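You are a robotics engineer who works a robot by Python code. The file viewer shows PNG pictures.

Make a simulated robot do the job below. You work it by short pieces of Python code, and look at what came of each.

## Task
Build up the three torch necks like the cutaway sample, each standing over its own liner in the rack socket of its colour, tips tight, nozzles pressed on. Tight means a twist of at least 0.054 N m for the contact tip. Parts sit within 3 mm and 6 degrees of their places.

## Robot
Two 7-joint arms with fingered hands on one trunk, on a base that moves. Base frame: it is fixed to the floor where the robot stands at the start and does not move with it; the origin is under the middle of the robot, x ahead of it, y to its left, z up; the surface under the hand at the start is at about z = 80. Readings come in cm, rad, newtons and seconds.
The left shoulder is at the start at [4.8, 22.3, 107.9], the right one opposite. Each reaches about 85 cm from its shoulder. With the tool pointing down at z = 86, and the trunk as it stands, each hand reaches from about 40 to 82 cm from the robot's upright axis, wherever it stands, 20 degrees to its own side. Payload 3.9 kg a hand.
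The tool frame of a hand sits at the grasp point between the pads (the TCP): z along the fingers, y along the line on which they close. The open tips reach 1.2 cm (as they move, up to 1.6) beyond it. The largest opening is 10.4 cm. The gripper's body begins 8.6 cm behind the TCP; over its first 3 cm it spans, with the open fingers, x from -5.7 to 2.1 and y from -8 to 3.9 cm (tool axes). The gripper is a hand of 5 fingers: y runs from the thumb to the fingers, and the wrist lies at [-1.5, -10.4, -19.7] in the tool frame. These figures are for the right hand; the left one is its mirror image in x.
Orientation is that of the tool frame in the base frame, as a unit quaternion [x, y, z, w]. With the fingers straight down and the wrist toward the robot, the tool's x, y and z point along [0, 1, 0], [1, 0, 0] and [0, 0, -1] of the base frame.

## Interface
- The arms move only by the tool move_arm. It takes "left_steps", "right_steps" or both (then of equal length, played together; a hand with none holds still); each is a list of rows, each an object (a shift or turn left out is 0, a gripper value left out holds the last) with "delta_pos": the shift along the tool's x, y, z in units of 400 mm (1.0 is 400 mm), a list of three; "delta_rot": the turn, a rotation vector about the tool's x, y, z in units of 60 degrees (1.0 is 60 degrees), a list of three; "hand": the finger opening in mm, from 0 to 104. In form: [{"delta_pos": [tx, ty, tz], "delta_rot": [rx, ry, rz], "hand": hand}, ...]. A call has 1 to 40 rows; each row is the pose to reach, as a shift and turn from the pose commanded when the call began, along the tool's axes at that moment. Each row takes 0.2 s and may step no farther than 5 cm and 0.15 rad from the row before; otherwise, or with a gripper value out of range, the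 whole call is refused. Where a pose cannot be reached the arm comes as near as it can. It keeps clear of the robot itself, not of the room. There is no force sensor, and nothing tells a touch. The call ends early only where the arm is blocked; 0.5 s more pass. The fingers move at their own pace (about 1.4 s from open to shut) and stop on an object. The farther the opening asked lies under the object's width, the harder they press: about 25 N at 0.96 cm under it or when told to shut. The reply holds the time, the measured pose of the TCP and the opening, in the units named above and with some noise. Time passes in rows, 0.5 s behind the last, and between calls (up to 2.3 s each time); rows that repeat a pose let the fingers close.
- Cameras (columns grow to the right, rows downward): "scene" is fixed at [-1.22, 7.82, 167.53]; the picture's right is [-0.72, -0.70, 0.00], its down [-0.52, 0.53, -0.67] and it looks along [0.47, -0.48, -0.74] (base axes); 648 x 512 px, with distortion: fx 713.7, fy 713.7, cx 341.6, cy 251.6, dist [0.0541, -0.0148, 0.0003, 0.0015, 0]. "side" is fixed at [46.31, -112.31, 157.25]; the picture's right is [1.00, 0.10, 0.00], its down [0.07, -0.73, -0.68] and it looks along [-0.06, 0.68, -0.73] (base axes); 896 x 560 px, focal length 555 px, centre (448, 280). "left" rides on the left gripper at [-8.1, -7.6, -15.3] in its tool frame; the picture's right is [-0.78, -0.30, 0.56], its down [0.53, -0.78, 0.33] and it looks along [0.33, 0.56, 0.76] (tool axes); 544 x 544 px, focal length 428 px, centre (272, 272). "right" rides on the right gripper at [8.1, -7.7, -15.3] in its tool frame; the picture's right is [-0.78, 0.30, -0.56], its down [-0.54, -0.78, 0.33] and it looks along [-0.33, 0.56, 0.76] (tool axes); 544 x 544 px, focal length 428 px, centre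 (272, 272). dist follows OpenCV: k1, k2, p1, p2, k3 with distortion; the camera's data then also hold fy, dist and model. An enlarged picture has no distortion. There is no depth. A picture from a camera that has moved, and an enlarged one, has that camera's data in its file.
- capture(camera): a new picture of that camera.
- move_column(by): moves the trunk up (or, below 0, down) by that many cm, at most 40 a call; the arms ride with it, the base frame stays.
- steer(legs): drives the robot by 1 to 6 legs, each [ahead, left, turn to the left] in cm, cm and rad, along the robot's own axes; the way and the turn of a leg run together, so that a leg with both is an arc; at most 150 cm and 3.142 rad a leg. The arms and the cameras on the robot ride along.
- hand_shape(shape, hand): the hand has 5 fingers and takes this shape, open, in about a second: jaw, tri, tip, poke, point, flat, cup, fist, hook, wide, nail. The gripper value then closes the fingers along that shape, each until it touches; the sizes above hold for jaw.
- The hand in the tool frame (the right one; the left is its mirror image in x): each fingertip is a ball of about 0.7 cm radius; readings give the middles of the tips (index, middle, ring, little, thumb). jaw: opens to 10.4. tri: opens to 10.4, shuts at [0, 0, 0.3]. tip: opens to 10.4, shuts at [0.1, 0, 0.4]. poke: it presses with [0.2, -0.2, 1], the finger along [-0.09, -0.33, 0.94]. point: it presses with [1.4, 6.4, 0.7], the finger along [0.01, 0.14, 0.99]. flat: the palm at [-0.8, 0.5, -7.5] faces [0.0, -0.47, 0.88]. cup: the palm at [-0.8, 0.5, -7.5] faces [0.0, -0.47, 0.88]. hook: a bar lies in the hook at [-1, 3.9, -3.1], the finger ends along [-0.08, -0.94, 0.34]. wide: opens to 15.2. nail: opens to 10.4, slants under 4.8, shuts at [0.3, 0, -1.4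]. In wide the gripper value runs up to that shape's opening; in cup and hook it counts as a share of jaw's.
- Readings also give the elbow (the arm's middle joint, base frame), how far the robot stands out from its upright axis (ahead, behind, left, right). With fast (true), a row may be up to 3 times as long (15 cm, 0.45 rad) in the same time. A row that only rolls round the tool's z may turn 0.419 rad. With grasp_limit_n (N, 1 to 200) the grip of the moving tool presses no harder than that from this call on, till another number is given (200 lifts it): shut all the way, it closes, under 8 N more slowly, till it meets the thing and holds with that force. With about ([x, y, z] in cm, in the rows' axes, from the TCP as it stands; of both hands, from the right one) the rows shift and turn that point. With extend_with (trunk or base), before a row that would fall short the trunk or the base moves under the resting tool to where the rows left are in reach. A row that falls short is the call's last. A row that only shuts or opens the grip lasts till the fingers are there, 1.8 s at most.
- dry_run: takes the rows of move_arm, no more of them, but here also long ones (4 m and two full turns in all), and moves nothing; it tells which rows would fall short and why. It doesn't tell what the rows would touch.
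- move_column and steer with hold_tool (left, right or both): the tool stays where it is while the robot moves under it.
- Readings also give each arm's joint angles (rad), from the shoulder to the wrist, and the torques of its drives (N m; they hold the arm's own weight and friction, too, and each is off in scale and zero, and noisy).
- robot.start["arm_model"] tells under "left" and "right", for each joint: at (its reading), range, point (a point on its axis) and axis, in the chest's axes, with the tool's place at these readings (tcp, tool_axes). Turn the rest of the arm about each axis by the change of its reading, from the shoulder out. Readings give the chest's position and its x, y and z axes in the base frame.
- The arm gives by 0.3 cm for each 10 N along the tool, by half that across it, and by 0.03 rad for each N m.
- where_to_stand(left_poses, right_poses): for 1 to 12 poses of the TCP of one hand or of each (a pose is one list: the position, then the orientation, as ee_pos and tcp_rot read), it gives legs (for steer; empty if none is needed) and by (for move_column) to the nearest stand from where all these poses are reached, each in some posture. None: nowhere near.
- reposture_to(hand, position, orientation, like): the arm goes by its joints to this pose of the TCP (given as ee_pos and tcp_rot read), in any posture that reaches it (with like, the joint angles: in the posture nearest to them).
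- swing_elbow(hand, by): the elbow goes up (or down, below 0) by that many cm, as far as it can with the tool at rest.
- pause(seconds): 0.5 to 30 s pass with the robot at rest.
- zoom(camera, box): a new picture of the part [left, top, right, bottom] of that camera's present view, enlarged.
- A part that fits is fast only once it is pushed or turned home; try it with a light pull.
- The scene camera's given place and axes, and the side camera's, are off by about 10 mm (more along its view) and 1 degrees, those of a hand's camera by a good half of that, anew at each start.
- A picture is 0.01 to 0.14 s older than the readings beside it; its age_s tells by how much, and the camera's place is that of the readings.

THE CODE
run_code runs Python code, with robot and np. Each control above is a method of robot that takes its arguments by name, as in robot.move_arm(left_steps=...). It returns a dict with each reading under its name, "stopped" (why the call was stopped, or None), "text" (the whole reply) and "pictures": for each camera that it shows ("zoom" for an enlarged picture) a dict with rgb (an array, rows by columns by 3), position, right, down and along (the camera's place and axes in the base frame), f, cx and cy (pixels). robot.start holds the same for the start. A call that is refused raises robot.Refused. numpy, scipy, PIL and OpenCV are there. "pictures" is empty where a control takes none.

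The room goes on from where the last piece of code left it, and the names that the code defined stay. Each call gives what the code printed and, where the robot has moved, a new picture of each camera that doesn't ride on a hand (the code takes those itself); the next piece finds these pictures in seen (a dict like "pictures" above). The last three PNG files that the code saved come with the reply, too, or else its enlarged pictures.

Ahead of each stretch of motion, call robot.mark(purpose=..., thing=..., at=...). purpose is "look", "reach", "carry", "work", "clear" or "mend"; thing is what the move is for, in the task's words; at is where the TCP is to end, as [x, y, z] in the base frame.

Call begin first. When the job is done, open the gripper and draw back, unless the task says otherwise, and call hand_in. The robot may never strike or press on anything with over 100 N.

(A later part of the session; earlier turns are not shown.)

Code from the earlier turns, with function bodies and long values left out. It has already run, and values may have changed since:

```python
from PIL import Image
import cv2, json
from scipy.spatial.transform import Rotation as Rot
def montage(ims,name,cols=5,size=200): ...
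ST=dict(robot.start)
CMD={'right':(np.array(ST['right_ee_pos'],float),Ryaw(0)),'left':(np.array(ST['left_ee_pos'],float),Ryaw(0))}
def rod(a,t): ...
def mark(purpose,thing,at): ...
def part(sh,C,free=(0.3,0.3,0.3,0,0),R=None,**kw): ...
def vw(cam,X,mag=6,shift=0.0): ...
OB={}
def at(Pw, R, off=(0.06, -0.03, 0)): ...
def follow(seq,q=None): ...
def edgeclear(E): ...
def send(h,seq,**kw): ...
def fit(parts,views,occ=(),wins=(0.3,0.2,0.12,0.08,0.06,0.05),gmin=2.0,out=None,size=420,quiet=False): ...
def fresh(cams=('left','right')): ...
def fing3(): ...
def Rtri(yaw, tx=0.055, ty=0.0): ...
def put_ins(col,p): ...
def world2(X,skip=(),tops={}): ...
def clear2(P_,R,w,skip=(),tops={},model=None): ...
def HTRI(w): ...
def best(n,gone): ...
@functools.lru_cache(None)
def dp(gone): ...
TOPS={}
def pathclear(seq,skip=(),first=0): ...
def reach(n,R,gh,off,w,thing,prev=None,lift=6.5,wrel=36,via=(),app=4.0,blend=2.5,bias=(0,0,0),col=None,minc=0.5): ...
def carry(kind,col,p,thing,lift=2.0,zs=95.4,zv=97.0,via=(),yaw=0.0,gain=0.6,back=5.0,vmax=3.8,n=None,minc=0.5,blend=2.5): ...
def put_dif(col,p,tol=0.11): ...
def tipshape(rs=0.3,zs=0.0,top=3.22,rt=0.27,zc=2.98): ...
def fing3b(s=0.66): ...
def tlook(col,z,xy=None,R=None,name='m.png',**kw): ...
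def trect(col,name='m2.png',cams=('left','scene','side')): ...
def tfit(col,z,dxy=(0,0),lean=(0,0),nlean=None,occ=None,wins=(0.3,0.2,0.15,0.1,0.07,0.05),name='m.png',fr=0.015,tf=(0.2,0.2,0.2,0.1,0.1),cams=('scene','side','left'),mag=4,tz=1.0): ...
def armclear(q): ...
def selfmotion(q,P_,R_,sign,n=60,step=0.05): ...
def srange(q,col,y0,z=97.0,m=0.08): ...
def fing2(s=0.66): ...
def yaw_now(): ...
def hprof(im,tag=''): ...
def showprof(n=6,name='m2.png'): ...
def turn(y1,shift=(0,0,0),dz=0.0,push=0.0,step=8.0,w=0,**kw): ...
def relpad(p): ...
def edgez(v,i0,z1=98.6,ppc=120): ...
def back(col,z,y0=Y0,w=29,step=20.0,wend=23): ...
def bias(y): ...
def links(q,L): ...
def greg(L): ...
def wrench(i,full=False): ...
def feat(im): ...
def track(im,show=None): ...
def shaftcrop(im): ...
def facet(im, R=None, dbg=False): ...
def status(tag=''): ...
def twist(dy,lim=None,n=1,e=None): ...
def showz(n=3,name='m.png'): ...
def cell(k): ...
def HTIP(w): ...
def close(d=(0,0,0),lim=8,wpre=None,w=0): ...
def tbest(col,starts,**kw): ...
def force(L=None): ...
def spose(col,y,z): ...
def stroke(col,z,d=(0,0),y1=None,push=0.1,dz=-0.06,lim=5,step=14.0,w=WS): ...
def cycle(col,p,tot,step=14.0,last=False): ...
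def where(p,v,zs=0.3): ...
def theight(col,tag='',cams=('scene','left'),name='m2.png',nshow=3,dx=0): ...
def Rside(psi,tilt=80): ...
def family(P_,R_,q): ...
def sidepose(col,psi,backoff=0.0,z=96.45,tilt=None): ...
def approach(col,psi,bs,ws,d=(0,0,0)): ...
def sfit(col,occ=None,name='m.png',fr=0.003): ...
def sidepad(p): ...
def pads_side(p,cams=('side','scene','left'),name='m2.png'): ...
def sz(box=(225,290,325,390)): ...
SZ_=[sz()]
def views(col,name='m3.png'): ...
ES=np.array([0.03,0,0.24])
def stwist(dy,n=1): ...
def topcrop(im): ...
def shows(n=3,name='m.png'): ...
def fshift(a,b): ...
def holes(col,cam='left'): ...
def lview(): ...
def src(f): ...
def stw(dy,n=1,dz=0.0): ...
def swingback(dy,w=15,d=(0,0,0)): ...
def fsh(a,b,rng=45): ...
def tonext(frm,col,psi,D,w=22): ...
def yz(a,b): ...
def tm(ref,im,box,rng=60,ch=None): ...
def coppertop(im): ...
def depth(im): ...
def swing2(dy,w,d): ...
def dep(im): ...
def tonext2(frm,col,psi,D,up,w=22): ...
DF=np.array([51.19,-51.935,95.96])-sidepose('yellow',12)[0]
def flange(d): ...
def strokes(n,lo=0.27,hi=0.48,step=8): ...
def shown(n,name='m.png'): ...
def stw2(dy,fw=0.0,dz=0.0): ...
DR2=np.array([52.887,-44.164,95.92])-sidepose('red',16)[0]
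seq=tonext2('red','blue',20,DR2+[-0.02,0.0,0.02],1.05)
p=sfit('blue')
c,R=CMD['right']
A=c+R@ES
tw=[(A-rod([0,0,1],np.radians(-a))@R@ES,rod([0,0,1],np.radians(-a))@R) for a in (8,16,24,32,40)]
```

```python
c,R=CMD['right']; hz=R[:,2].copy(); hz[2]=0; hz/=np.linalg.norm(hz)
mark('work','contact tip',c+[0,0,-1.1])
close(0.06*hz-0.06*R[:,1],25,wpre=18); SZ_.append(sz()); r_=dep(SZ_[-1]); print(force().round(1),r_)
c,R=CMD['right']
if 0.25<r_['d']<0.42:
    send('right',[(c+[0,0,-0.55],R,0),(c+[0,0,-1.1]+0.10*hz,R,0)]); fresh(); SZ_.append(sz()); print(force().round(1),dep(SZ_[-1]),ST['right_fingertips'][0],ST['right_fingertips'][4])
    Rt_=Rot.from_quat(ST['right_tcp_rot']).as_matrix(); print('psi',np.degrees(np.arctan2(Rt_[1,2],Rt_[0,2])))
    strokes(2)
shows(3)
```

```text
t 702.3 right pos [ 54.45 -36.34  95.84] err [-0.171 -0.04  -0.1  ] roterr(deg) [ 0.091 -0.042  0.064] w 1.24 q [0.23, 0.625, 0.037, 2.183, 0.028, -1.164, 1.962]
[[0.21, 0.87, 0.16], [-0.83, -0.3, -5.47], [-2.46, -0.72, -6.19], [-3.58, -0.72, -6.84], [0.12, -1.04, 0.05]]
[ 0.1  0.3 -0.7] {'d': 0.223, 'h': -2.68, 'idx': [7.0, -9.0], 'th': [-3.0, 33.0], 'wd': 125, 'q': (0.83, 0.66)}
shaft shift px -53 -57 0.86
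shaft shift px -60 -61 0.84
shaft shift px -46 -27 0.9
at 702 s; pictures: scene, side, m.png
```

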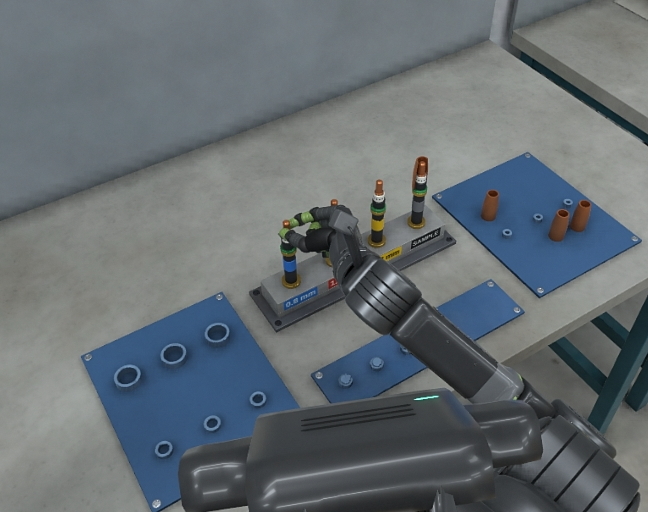

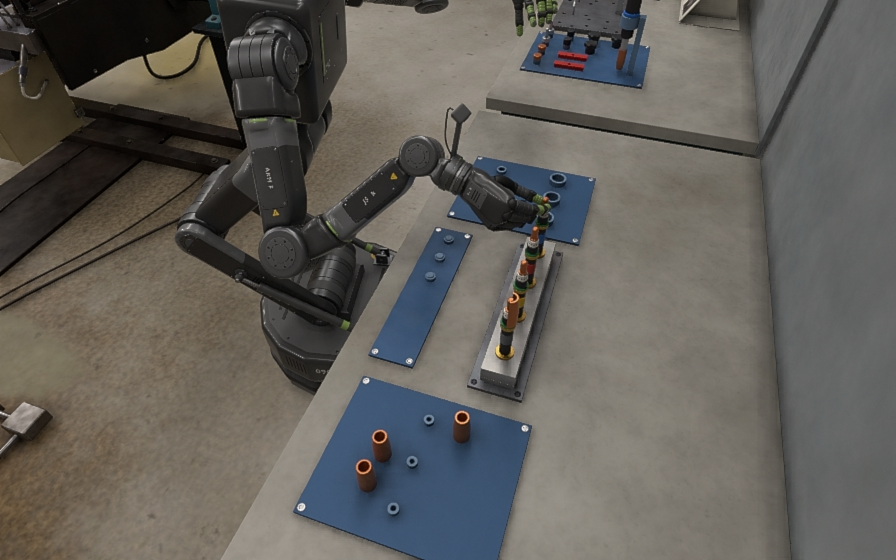

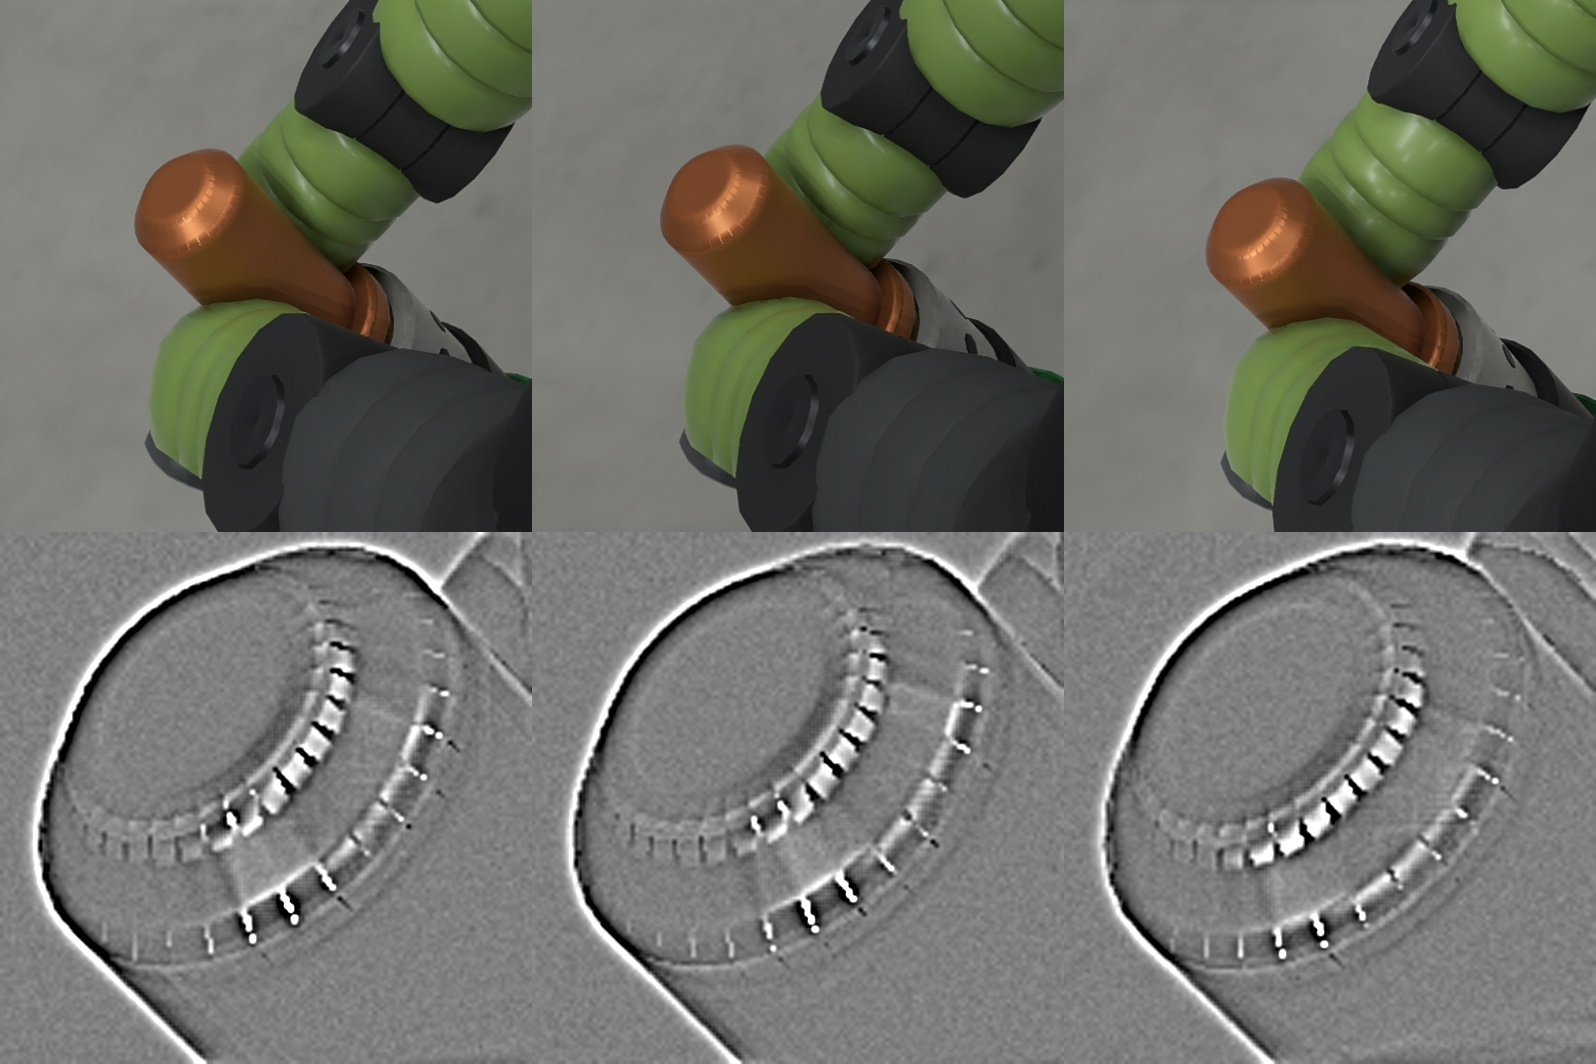

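```python
c,R=CMD['right']; hz=R[:,2].copy(); hz[2]=0; hz/=np.linalg.norm(hz); c=c+0.05*hz
send('right',[(c,R,22),(c,R,22),(c,R,22),(c,R,0)],grasp_limit_n=25); fresh(); SZ_.append(sz()); r_=dep(SZ_[-1]); print(force().round(1),r_,ST['right_fingertips'][0],ST['right_fingertips'][4])
if 0.25<r_['d']<0.42 and ST['right_width']<0.9:
    send('right',[(c+[0,0,-0.55],R,0),(c+[0,0,-1.1]+0.10*hz,R,0)]); fresh(); SZ_.append(sz()); print(force().round(1),dep(SZ_[-1]),ST['right_fingertips'][0],ST['right_fingertips'][4])
    Rt_=Rot.from_quat(ST['right_tcp_rot']).as_matrix(); print('psi',np.degrees(np.arctan2(Rt_[1,2],Rt_[0,2])))
    strokes(2)
shows(3)
```

```text
t 705.3 right pos [ 54.38 -36.42  96.03] err [-0.288 -0.137  0.09 ] roterr(deg) [0.169 0.068 0.139] w 0.64 q [0.232, 0.625, 0.033, 2.182, 0.026, -1.164, 1.96]
[ 0.3  0.9 -0.1] {'d': 0.579, 'h': -2.79, 'idx': [-4.0, 15.0], 'th': [3.0, 24.0], 'wd': 126, 'q': (0.97, 0.73)} [0.12, 0.79, 0.44] [0.06, -1.02, 0.2]
shaft shift px -60 -61 0.84
shaft shift px -46 -27 0.9
shaft shift px -18 -30 0.89
at 705 s; pictures: scene, side, m.png
```

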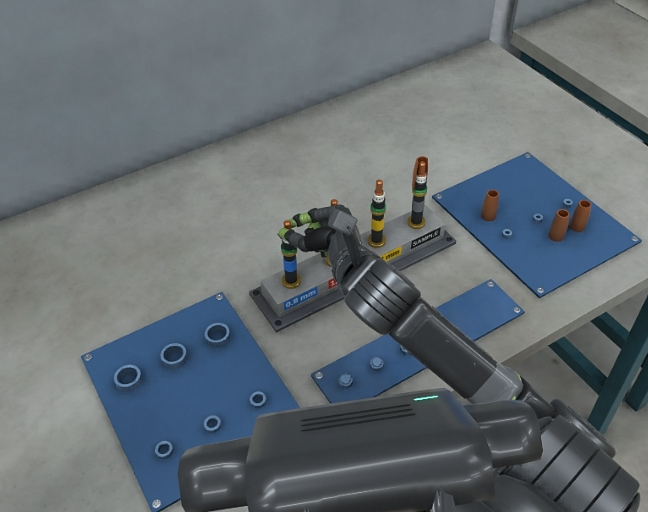

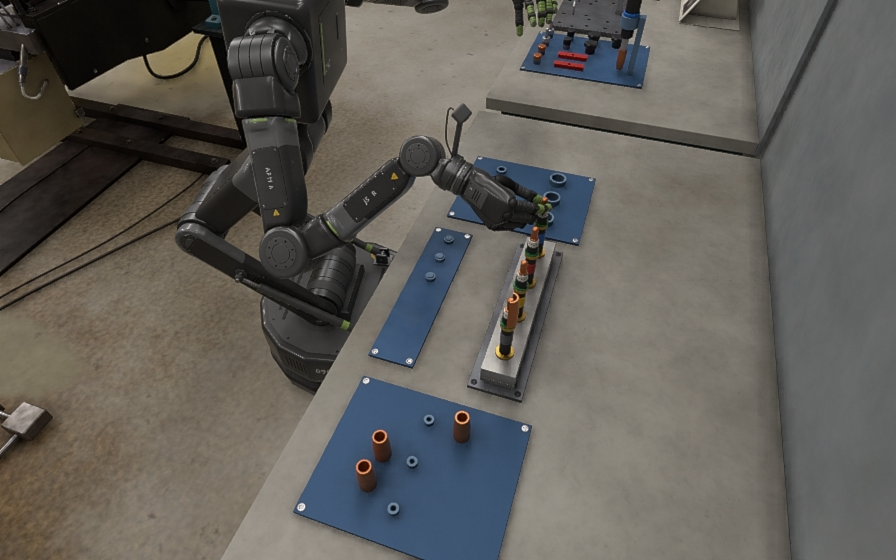

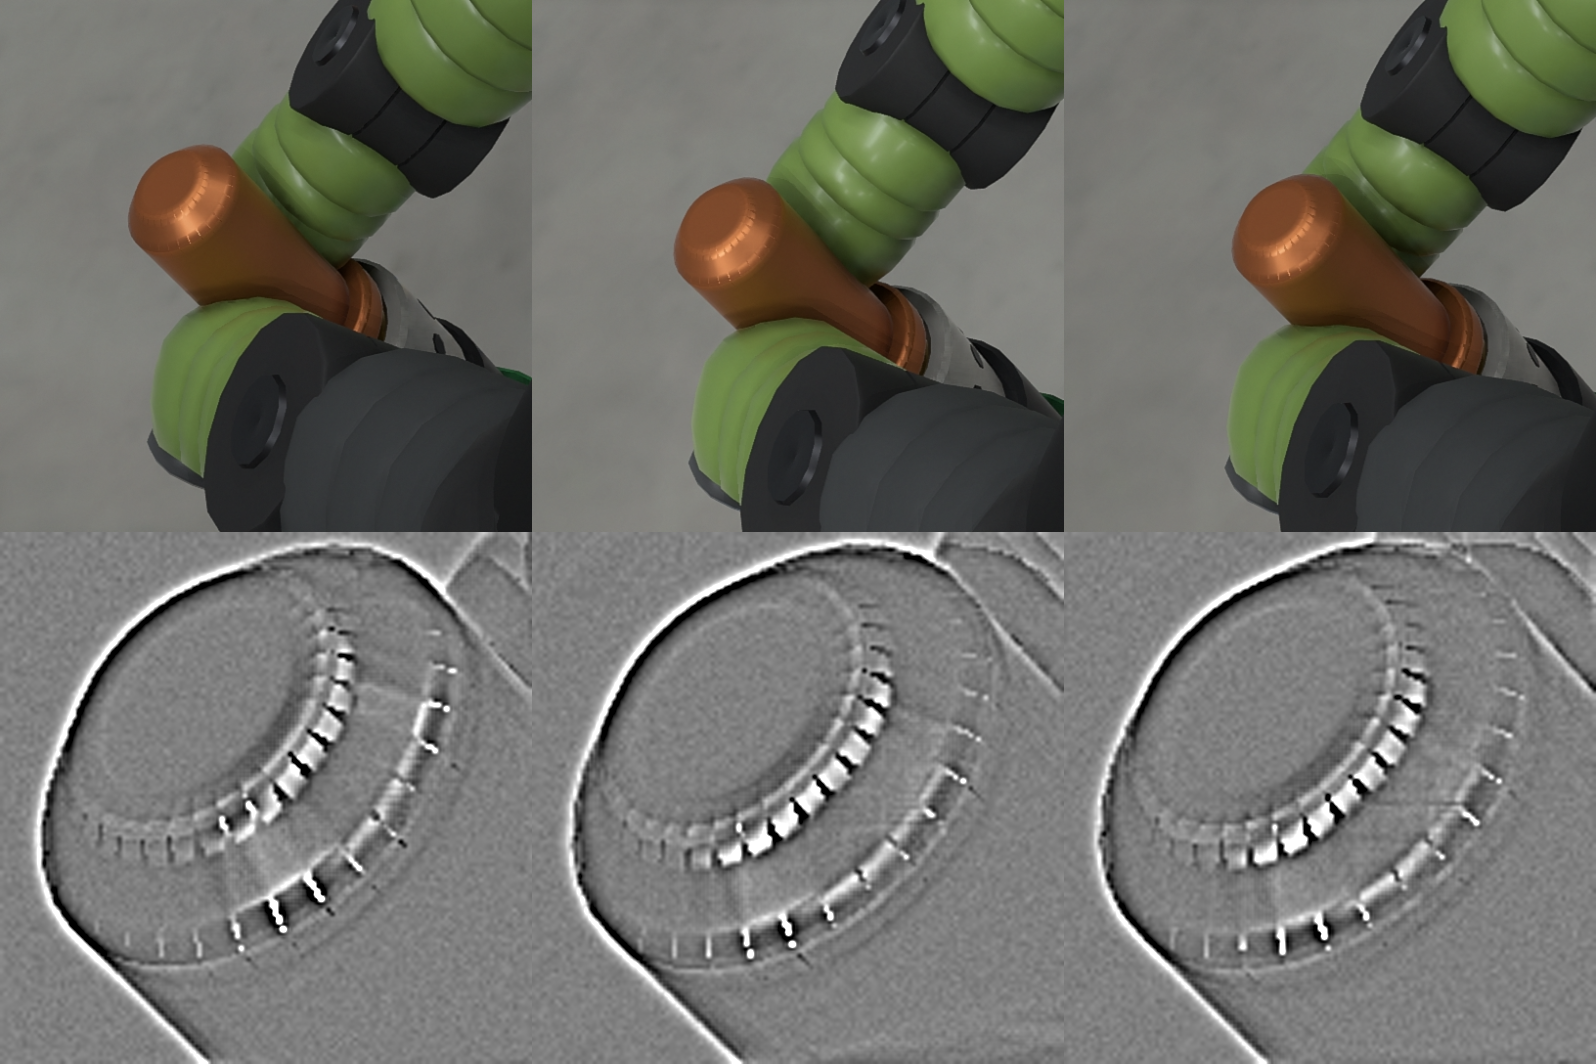

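```python
c,R=CMD['right']; hz=R[:,2].copy(); hz[2]=0; hz/=np.linalg.norm(hz); c=c-0.13*hz
send('right',[(c+0.13*hz,R,22),(c,R,22)]); fresh(); p=sfit('blue'); d=pads_side(p)
```

```text
t 707.0 right pos [ 54.42 -36.53  95.89] err [-0.126 -0.202 -0.05 ] roterr(deg) [ 0.091 -0.042  0.064] w 2.26 q [0.227, 0.627, 0.038, 2.185, 0.028, -1.162, 1.96]
tip C [ 54.743 -36.352  94.284] lean(deg) [ 0.2  -0.07] yaw 0.0 sd [0.013 0.014 0.009 0.006 0.006]
neck C [ 54.717 -36.283  82.006] lean(deg) [ 0.18 -0.37] yaw 0.0 sd [0. 0.]
    ri0:47/112 ri1:14/224 ri2:3/70 ri3:30/76 ri4:67/103 ri5:58/102 sc0:81/107 sc1:195/227 sc2:47/58 sc3:15/33 sc4:21/51 sc5:63/102 si0:55/101 si1:139/254 si2:80/106 si3:46/65 si4:15/48 si5:36/89 le0:61/79 le1:200/254 le2:88/107 le3:97/110 le4:64/71 le5:45/61 {'left': [-0.05, -0.0, 0.09], 'right': [0.01, 0.12, 0.13]} sd [0.018 0.068 0.024 0.072 0.021 0.084]
axis at pads [0.42 0.16] axis [ 0.929  0.001 -0.371] base depth 1.08 true-cmd [-0.26 -0.03  0.18]
neck top pushed [-0.002 -0.03   0.001] tip in neck [-0.013  0.011] h 94.283 rel lean [0.  0.3]
shaft minus pad middle: ahead -0.048 across -0.022 height 1.53 pads [-0.12  1.88  0.45] [-0.19 -1.74  0.4 ] [{'right': 0.79, 'side': 0.54, 'scene': 0.65, 'left': 0.7}, {'right': 0.63, 'side': 0.41, 'scene': 0.5, 'left': 0.51}]
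at 707 s; pictures: scene, side, m.png, m2.png
```

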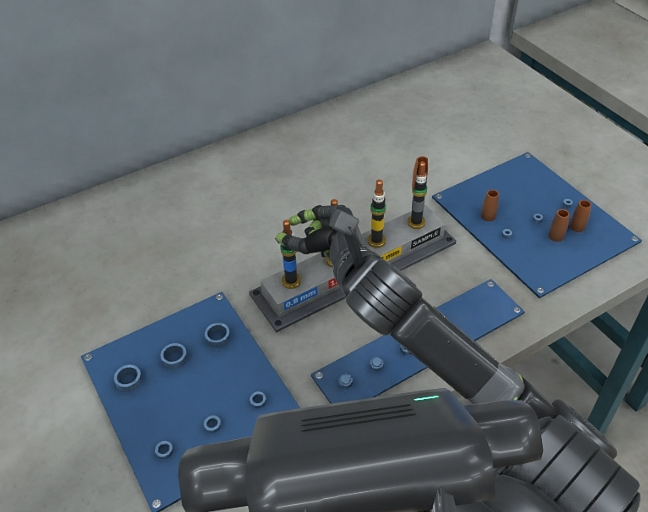

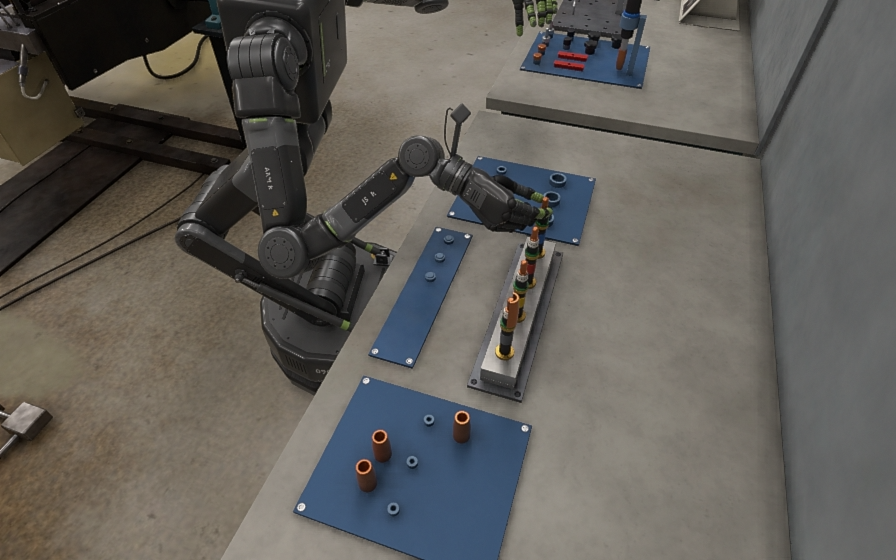

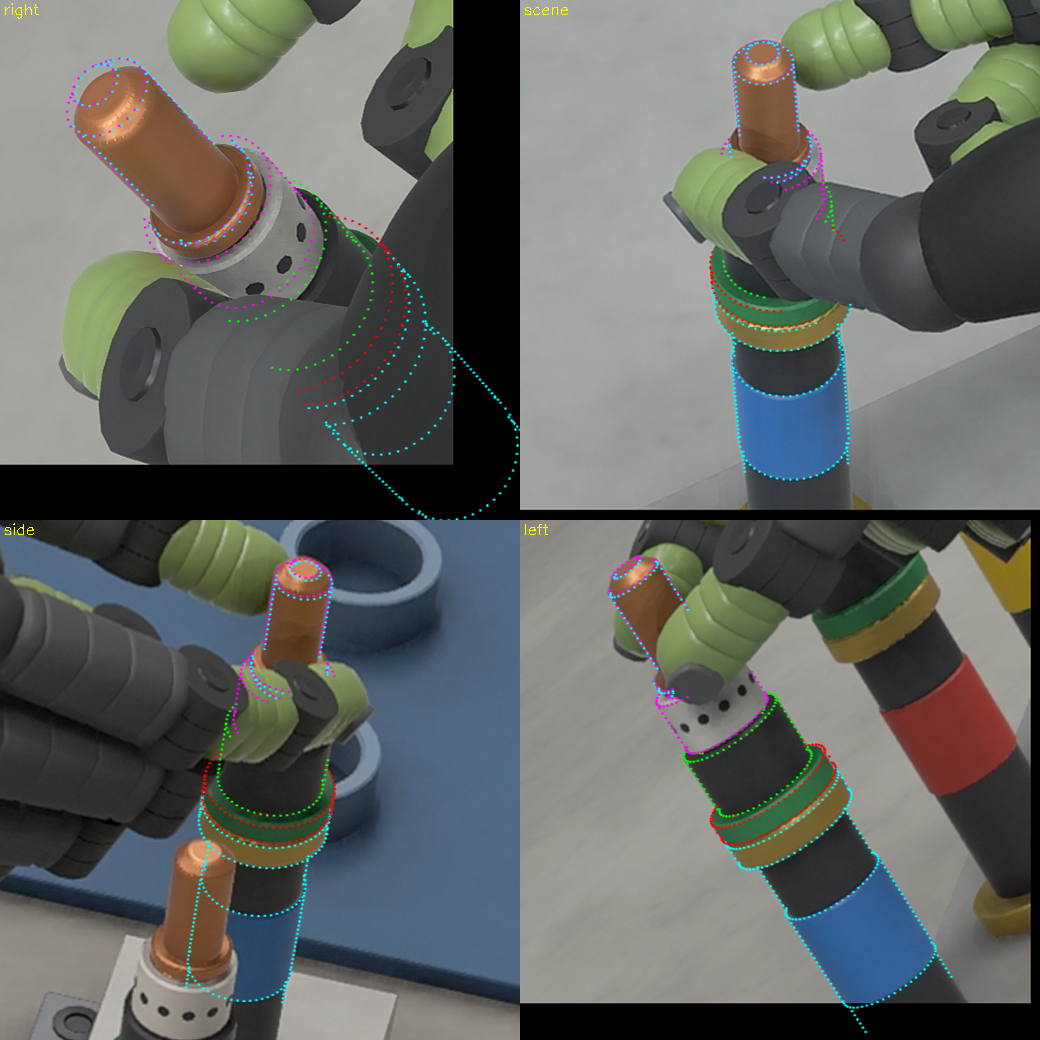

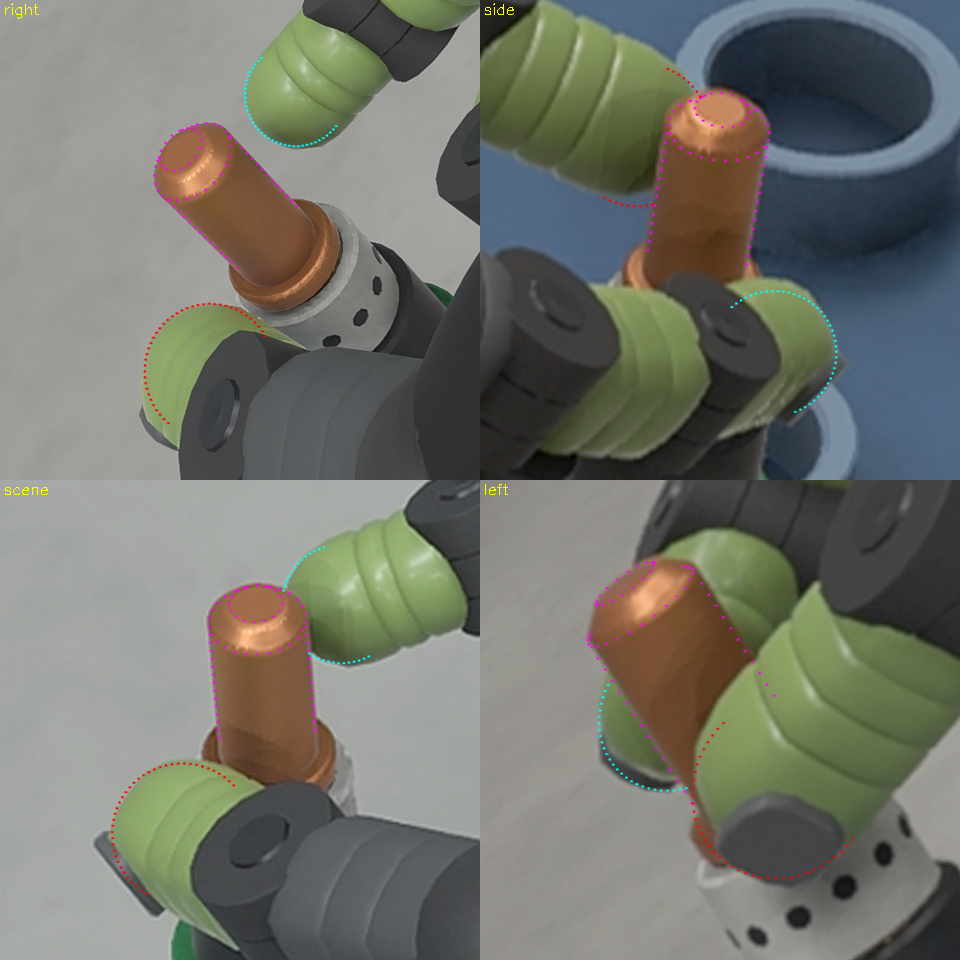

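```python
c,R=CMD['right']; hz=R[:,2].copy(); hz[2]=0; hz/=np.linalg.norm(hz)
close(0.03*hz,25); c,R=CMD['right']; SZ_.append(sz()); r_=dep(SZ_[-1]); print(force().round(1),r_)
if 0.25<r_['d']<0.44 and ST['right_width']<0.9:
    send('right',[(c+[0,0,-0.55],R,0),(c+[0,0,-1.1]+0.10*hz,R,0)]); fresh(); SZ_.append(sz()); print(force().round(1),dep(SZ_[-1]),ST['right_fingertips'][0],ST['right_fingertips'][4])
    Rt_=Rot.from_quat(ST['right_tcp_rot']).as_matrix(); print('psi',np.degrees(np.arctan2(Rt_[1,2],Rt_[0,2])))
    strokes(2,lo=0.24)
shows(3)
```

```text
t 708.8 right pos [ 54.5  -36.35  95.83] err [-0.074 -0.033 -0.11 ] roterr(deg) [ 0.091 -0.042  0.064] w 0.37 q [0.229, 0.623, 0.037, 2.185, 0.026, -1.164, 1.96]
[[0.13, 0.84, 0.39], [-0.88, -0.28, -5.31], [-2.53, -0.76, -6.18], [-3.69, -0.76, -6.7], [-0.03, -0.99, 0.2]]
[-0.5  0.4 -0. ] {'d': 0.326, 'h': -2.62, 'idx': [-4.0, 19.0], 'th': [3.0, 15.0], 'wd': 125, 'q': (0.88, 0.97)}
t 709.7 right pos [ 54.55 -36.32  95.69] err [-0.118 -0.037  0.85 ] roterr(deg) [-0.015 -0.9    0.031] w 0.38 q [0.216, 0.611, 0.037, 2.175, 0.005, -1.133, 1.963]
[ 3.  -2.2 11.5] {'d': 0.349, 'h': -2.49, 'idx': [-7.0, 16.0], 'th': [-11.0, 4.0], 'wd': 126, 'q': (0.93, 0.86)} [0.22, 0.92, 0.45] [0.14, -0.9, 0.15]
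psi 19.903633982134217
t 710.3 right pos [ 54.33 -36.26  95.63] err [-0.329 -0.008  0.79 ] roterr(deg) [-0.313 -0.979 -0.095] w 0.38 q [0.265, 0.525, -0.028, 2.187, -0.197, -1.258, 2.019]
psi 11.7 [0.22, 0.92, 0.45] [0.08, -0.92, 0.25] F [ 1.  -2.  12.5]
{'d': 0.372, 'h': -2.45, 'idx': [-7.0, 11.0], 'th': [-7.0, -2.0], 'wd': 126, 'q': (0.92, 0.86)} 11.1
t 711.3 right pos [ 54.32 -36.32  95.61] err [-0.335 -0.1    0.77 ] roterr(deg) [-0.268 -1.139 -0.06 ] w 0.38 q [0.321, 0.428, -0.089, 2.169, -0.393, -1.379, 2.054]
psi 3.8 [0.22, 0.92, 0.45] [0.08, -0.92, 0.25] F [ 0.2 -1.9 11.7]
{'d': 0.265, 'h': -2.38, 'idx': [-7.0, 12.0], 'th': [-4.0, -1.0], 'wd': 125, 'q': (0.92, 0.88)} 9.6
shaft shift px -63 -48 0.89
shaft shift px -63 -56 0.87
shaft shift px -73 -55 0.86
at 711 s; pictures: scene, side, m.png
```

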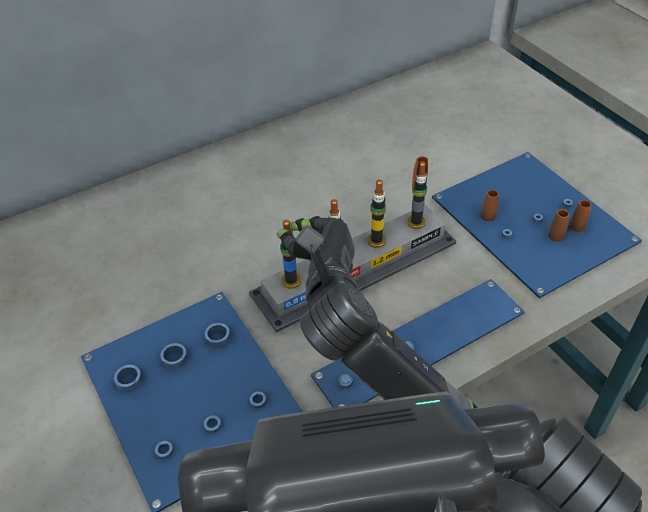

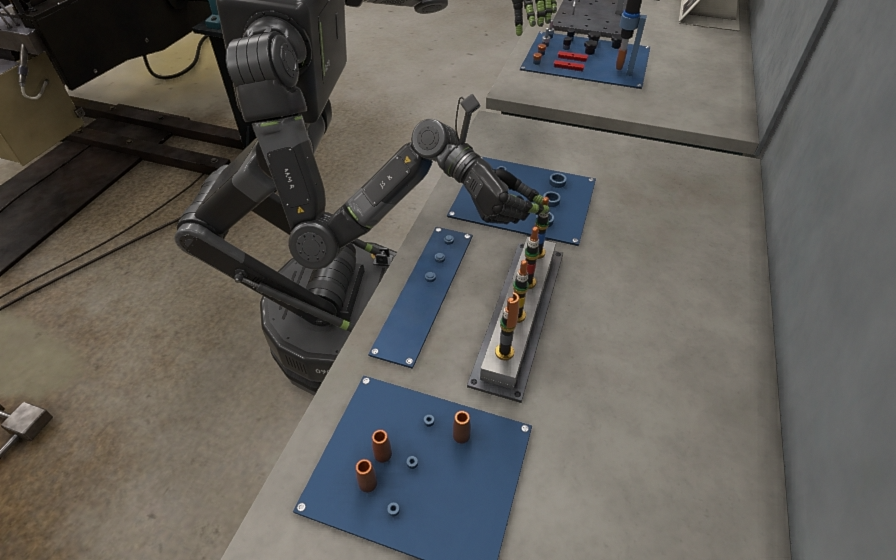

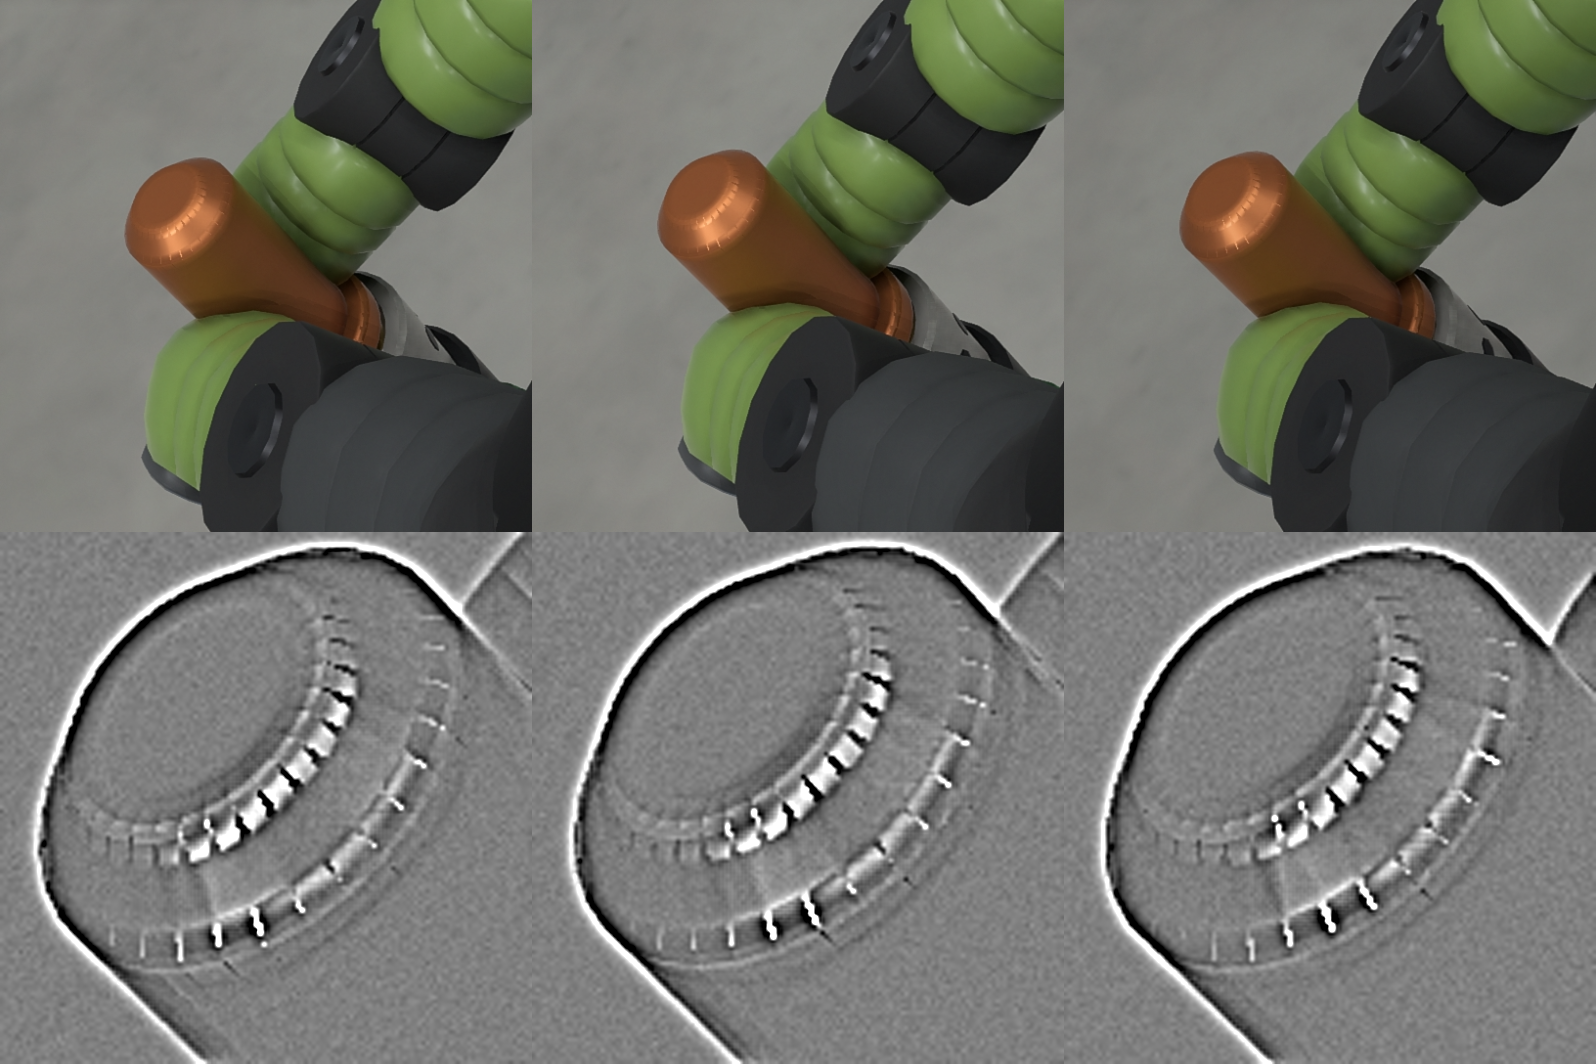

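```python
stw2(4,0.28)
d_=dep(SZ_[-1])['d']
if d_>0.22: stw2(6,0.1 if d_<0.33 else 0.0)
shows(3)
```

```text
t 711.9 right pos [ 54.5  -36.23  95.66] err [-0.433 -0.046  0.82 ] roterr(deg) [-0.095 -1.318 -0.064] w 0.38 q [0.354, 0.394, -0.127, 2.145, -0.478, -1.429, 2.087]
psi -0.1 F [-2.6 -1.3 10.7] {'d': 0.275, 'h': -2.4, 'idx': [-7.0, 11.0], 'th': [-1.0, -1.0], 'wd': 125, 'q': (0.91, 0.87)} 9.0
t 712.6 right pos [ 54.71 -36.12  95.71] err [-0.325  0.039  0.87 ] roterr(deg) [-0.213 -1.024  0.086] w 0.37 q [0.403, 0.332, -0.169, 2.103, -0.607, -1.508, 2.11]
psi -5.96 F [-2.2 -0.2 11.7] {'d': 0.345, 'h': -2.4, 'idx': [-6.0, 12.0], 'th': [3.0, 0.0], 'wd': 124, 'q': (0.86, 0.76)} 7.5
shaft shift px -73 -55 0.86
shaft shift px -69 -54 0.86
shaft shift px -62 -58 0.84
at 713 s; pictures: scene, side, m.png
```

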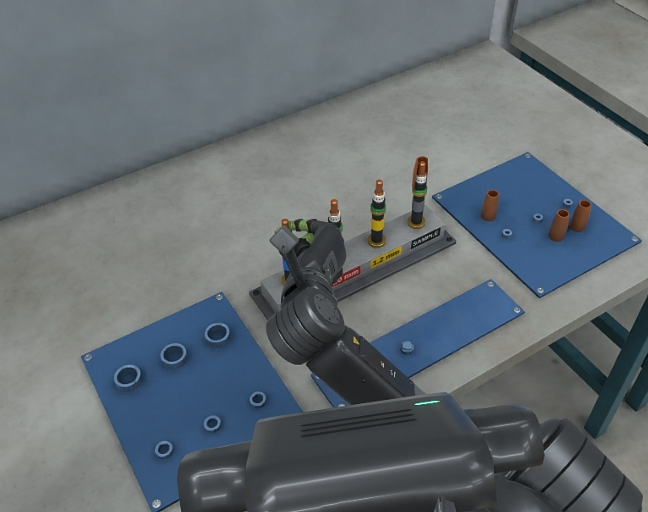

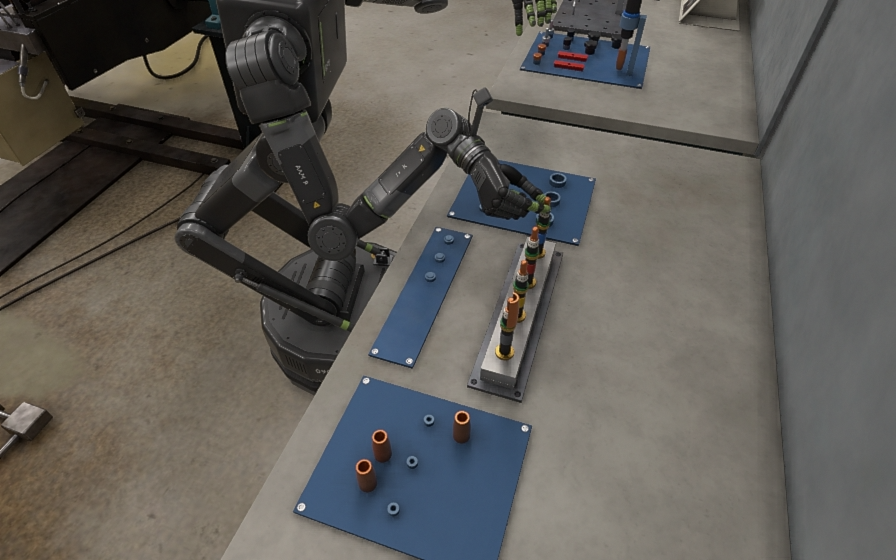

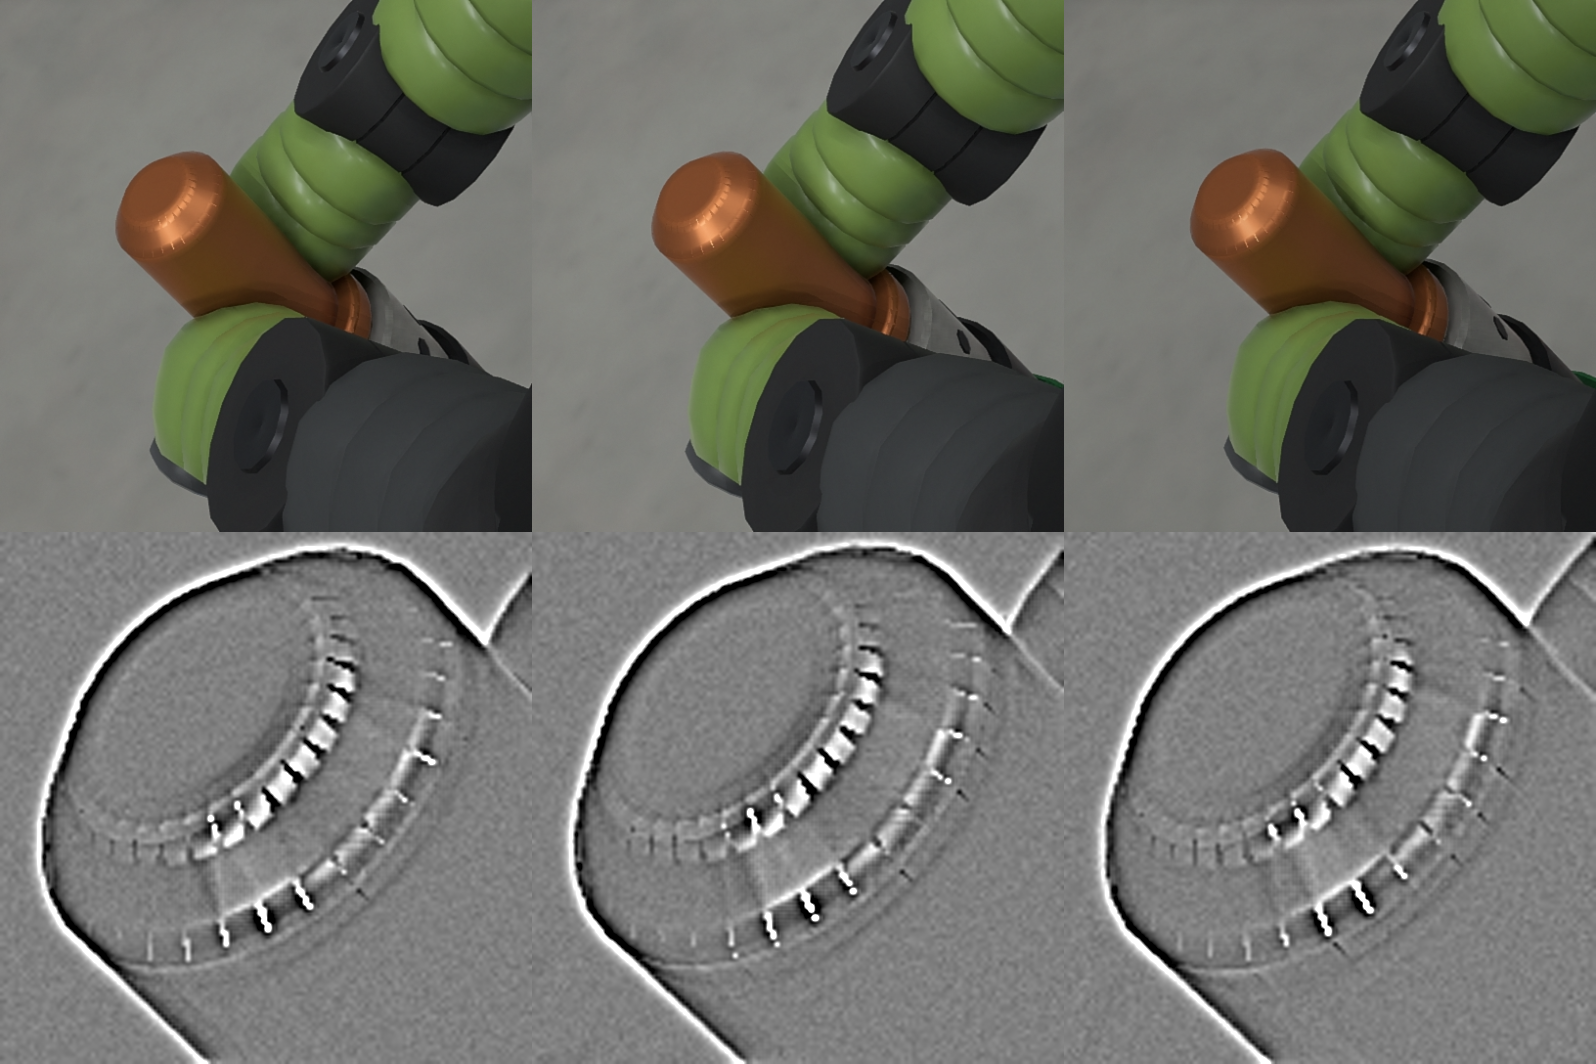

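```python
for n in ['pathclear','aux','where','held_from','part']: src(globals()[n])
ims=[]
ps=[part('noz',OB[n],(0.2,0.2,0.05,0.02,0.02),name=n) for n in ('Z1','Z2','Z3')]
vs=[vw(cm,c_,5) for cm in ('scene','side') for c_ in (OB['Z1']+[0,0,2.7],(OB['Z2']+OB['Z3'])/2+[0,0,2.7])]
fit(ps,vs,(),out=ims,wins=(0.4,0.25,0.15,0.1,0.06),size=480); montage(ims,'m.png',2,480)
for q in ps: print(q['name'],(q['C']-OB[q['name']]).round(3))
for n,sk in (('Z3',()),('Z2',()),('Z2',('Z3',)),('Z3',('Z2',)),('Z1',())):
    print(n,sk,[(yaw,clear2(at(OB[n]+[0,0,3.4],Rtri(yaw),(0,0,0)),Rtri(yaw),0,(n,)+sk,TOPS,HTRI(3.8))[0][:2]) for yaw in (-70,-50,-35,-20,-10,0,10,20)])
```

```text
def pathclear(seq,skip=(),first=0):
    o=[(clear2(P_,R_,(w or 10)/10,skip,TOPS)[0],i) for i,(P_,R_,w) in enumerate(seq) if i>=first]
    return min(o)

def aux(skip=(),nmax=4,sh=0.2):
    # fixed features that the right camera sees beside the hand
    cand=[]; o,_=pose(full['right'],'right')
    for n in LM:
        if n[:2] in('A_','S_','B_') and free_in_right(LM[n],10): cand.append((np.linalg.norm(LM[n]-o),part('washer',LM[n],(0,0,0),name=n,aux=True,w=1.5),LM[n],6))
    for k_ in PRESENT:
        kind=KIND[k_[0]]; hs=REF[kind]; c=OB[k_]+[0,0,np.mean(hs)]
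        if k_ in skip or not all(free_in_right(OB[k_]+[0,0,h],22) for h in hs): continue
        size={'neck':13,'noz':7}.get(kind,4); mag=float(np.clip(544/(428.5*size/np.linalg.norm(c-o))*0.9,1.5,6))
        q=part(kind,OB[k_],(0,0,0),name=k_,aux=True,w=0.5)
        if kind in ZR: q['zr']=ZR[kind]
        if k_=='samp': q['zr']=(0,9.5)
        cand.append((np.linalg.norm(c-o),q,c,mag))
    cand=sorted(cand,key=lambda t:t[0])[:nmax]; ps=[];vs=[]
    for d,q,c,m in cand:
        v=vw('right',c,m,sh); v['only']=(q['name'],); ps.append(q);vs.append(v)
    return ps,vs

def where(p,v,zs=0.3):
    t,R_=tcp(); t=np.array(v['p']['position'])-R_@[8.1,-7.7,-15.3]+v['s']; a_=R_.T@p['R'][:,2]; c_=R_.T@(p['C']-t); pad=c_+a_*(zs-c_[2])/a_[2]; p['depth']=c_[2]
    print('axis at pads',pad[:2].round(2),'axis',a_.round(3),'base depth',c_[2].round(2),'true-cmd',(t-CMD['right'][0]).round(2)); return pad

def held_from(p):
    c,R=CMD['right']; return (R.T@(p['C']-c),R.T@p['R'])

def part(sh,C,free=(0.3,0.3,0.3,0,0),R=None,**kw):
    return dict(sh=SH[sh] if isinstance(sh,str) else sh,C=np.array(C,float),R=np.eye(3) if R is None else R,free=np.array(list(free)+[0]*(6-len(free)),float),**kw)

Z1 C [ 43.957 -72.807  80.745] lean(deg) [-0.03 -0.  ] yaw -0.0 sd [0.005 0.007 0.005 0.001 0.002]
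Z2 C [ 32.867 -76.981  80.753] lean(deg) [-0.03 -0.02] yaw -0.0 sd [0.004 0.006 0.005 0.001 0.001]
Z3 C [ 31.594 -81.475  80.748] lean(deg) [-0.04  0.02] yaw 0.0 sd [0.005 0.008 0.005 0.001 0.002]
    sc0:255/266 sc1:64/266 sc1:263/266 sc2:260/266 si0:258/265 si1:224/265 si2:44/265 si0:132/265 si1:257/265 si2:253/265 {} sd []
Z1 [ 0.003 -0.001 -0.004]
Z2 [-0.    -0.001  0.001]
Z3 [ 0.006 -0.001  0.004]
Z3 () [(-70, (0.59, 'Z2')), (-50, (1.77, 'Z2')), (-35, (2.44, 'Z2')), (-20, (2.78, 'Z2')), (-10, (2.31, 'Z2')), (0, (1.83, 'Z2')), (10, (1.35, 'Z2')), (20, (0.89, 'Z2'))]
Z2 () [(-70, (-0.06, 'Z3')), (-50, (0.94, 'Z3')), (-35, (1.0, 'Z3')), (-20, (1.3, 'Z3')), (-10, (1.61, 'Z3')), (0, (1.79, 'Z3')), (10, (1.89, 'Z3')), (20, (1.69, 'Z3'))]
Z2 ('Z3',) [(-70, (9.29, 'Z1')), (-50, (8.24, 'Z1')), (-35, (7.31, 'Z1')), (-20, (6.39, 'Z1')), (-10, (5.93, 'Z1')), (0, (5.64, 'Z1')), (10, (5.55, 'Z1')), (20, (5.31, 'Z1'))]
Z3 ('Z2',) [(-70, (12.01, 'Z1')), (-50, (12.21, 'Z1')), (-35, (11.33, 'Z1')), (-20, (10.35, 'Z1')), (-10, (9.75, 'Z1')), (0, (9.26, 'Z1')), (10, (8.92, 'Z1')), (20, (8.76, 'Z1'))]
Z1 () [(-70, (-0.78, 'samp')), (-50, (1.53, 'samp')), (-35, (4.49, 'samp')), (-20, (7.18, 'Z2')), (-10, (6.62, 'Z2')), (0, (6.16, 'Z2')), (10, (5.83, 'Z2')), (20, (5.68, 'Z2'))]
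at 713 s; pictures: m.png
```

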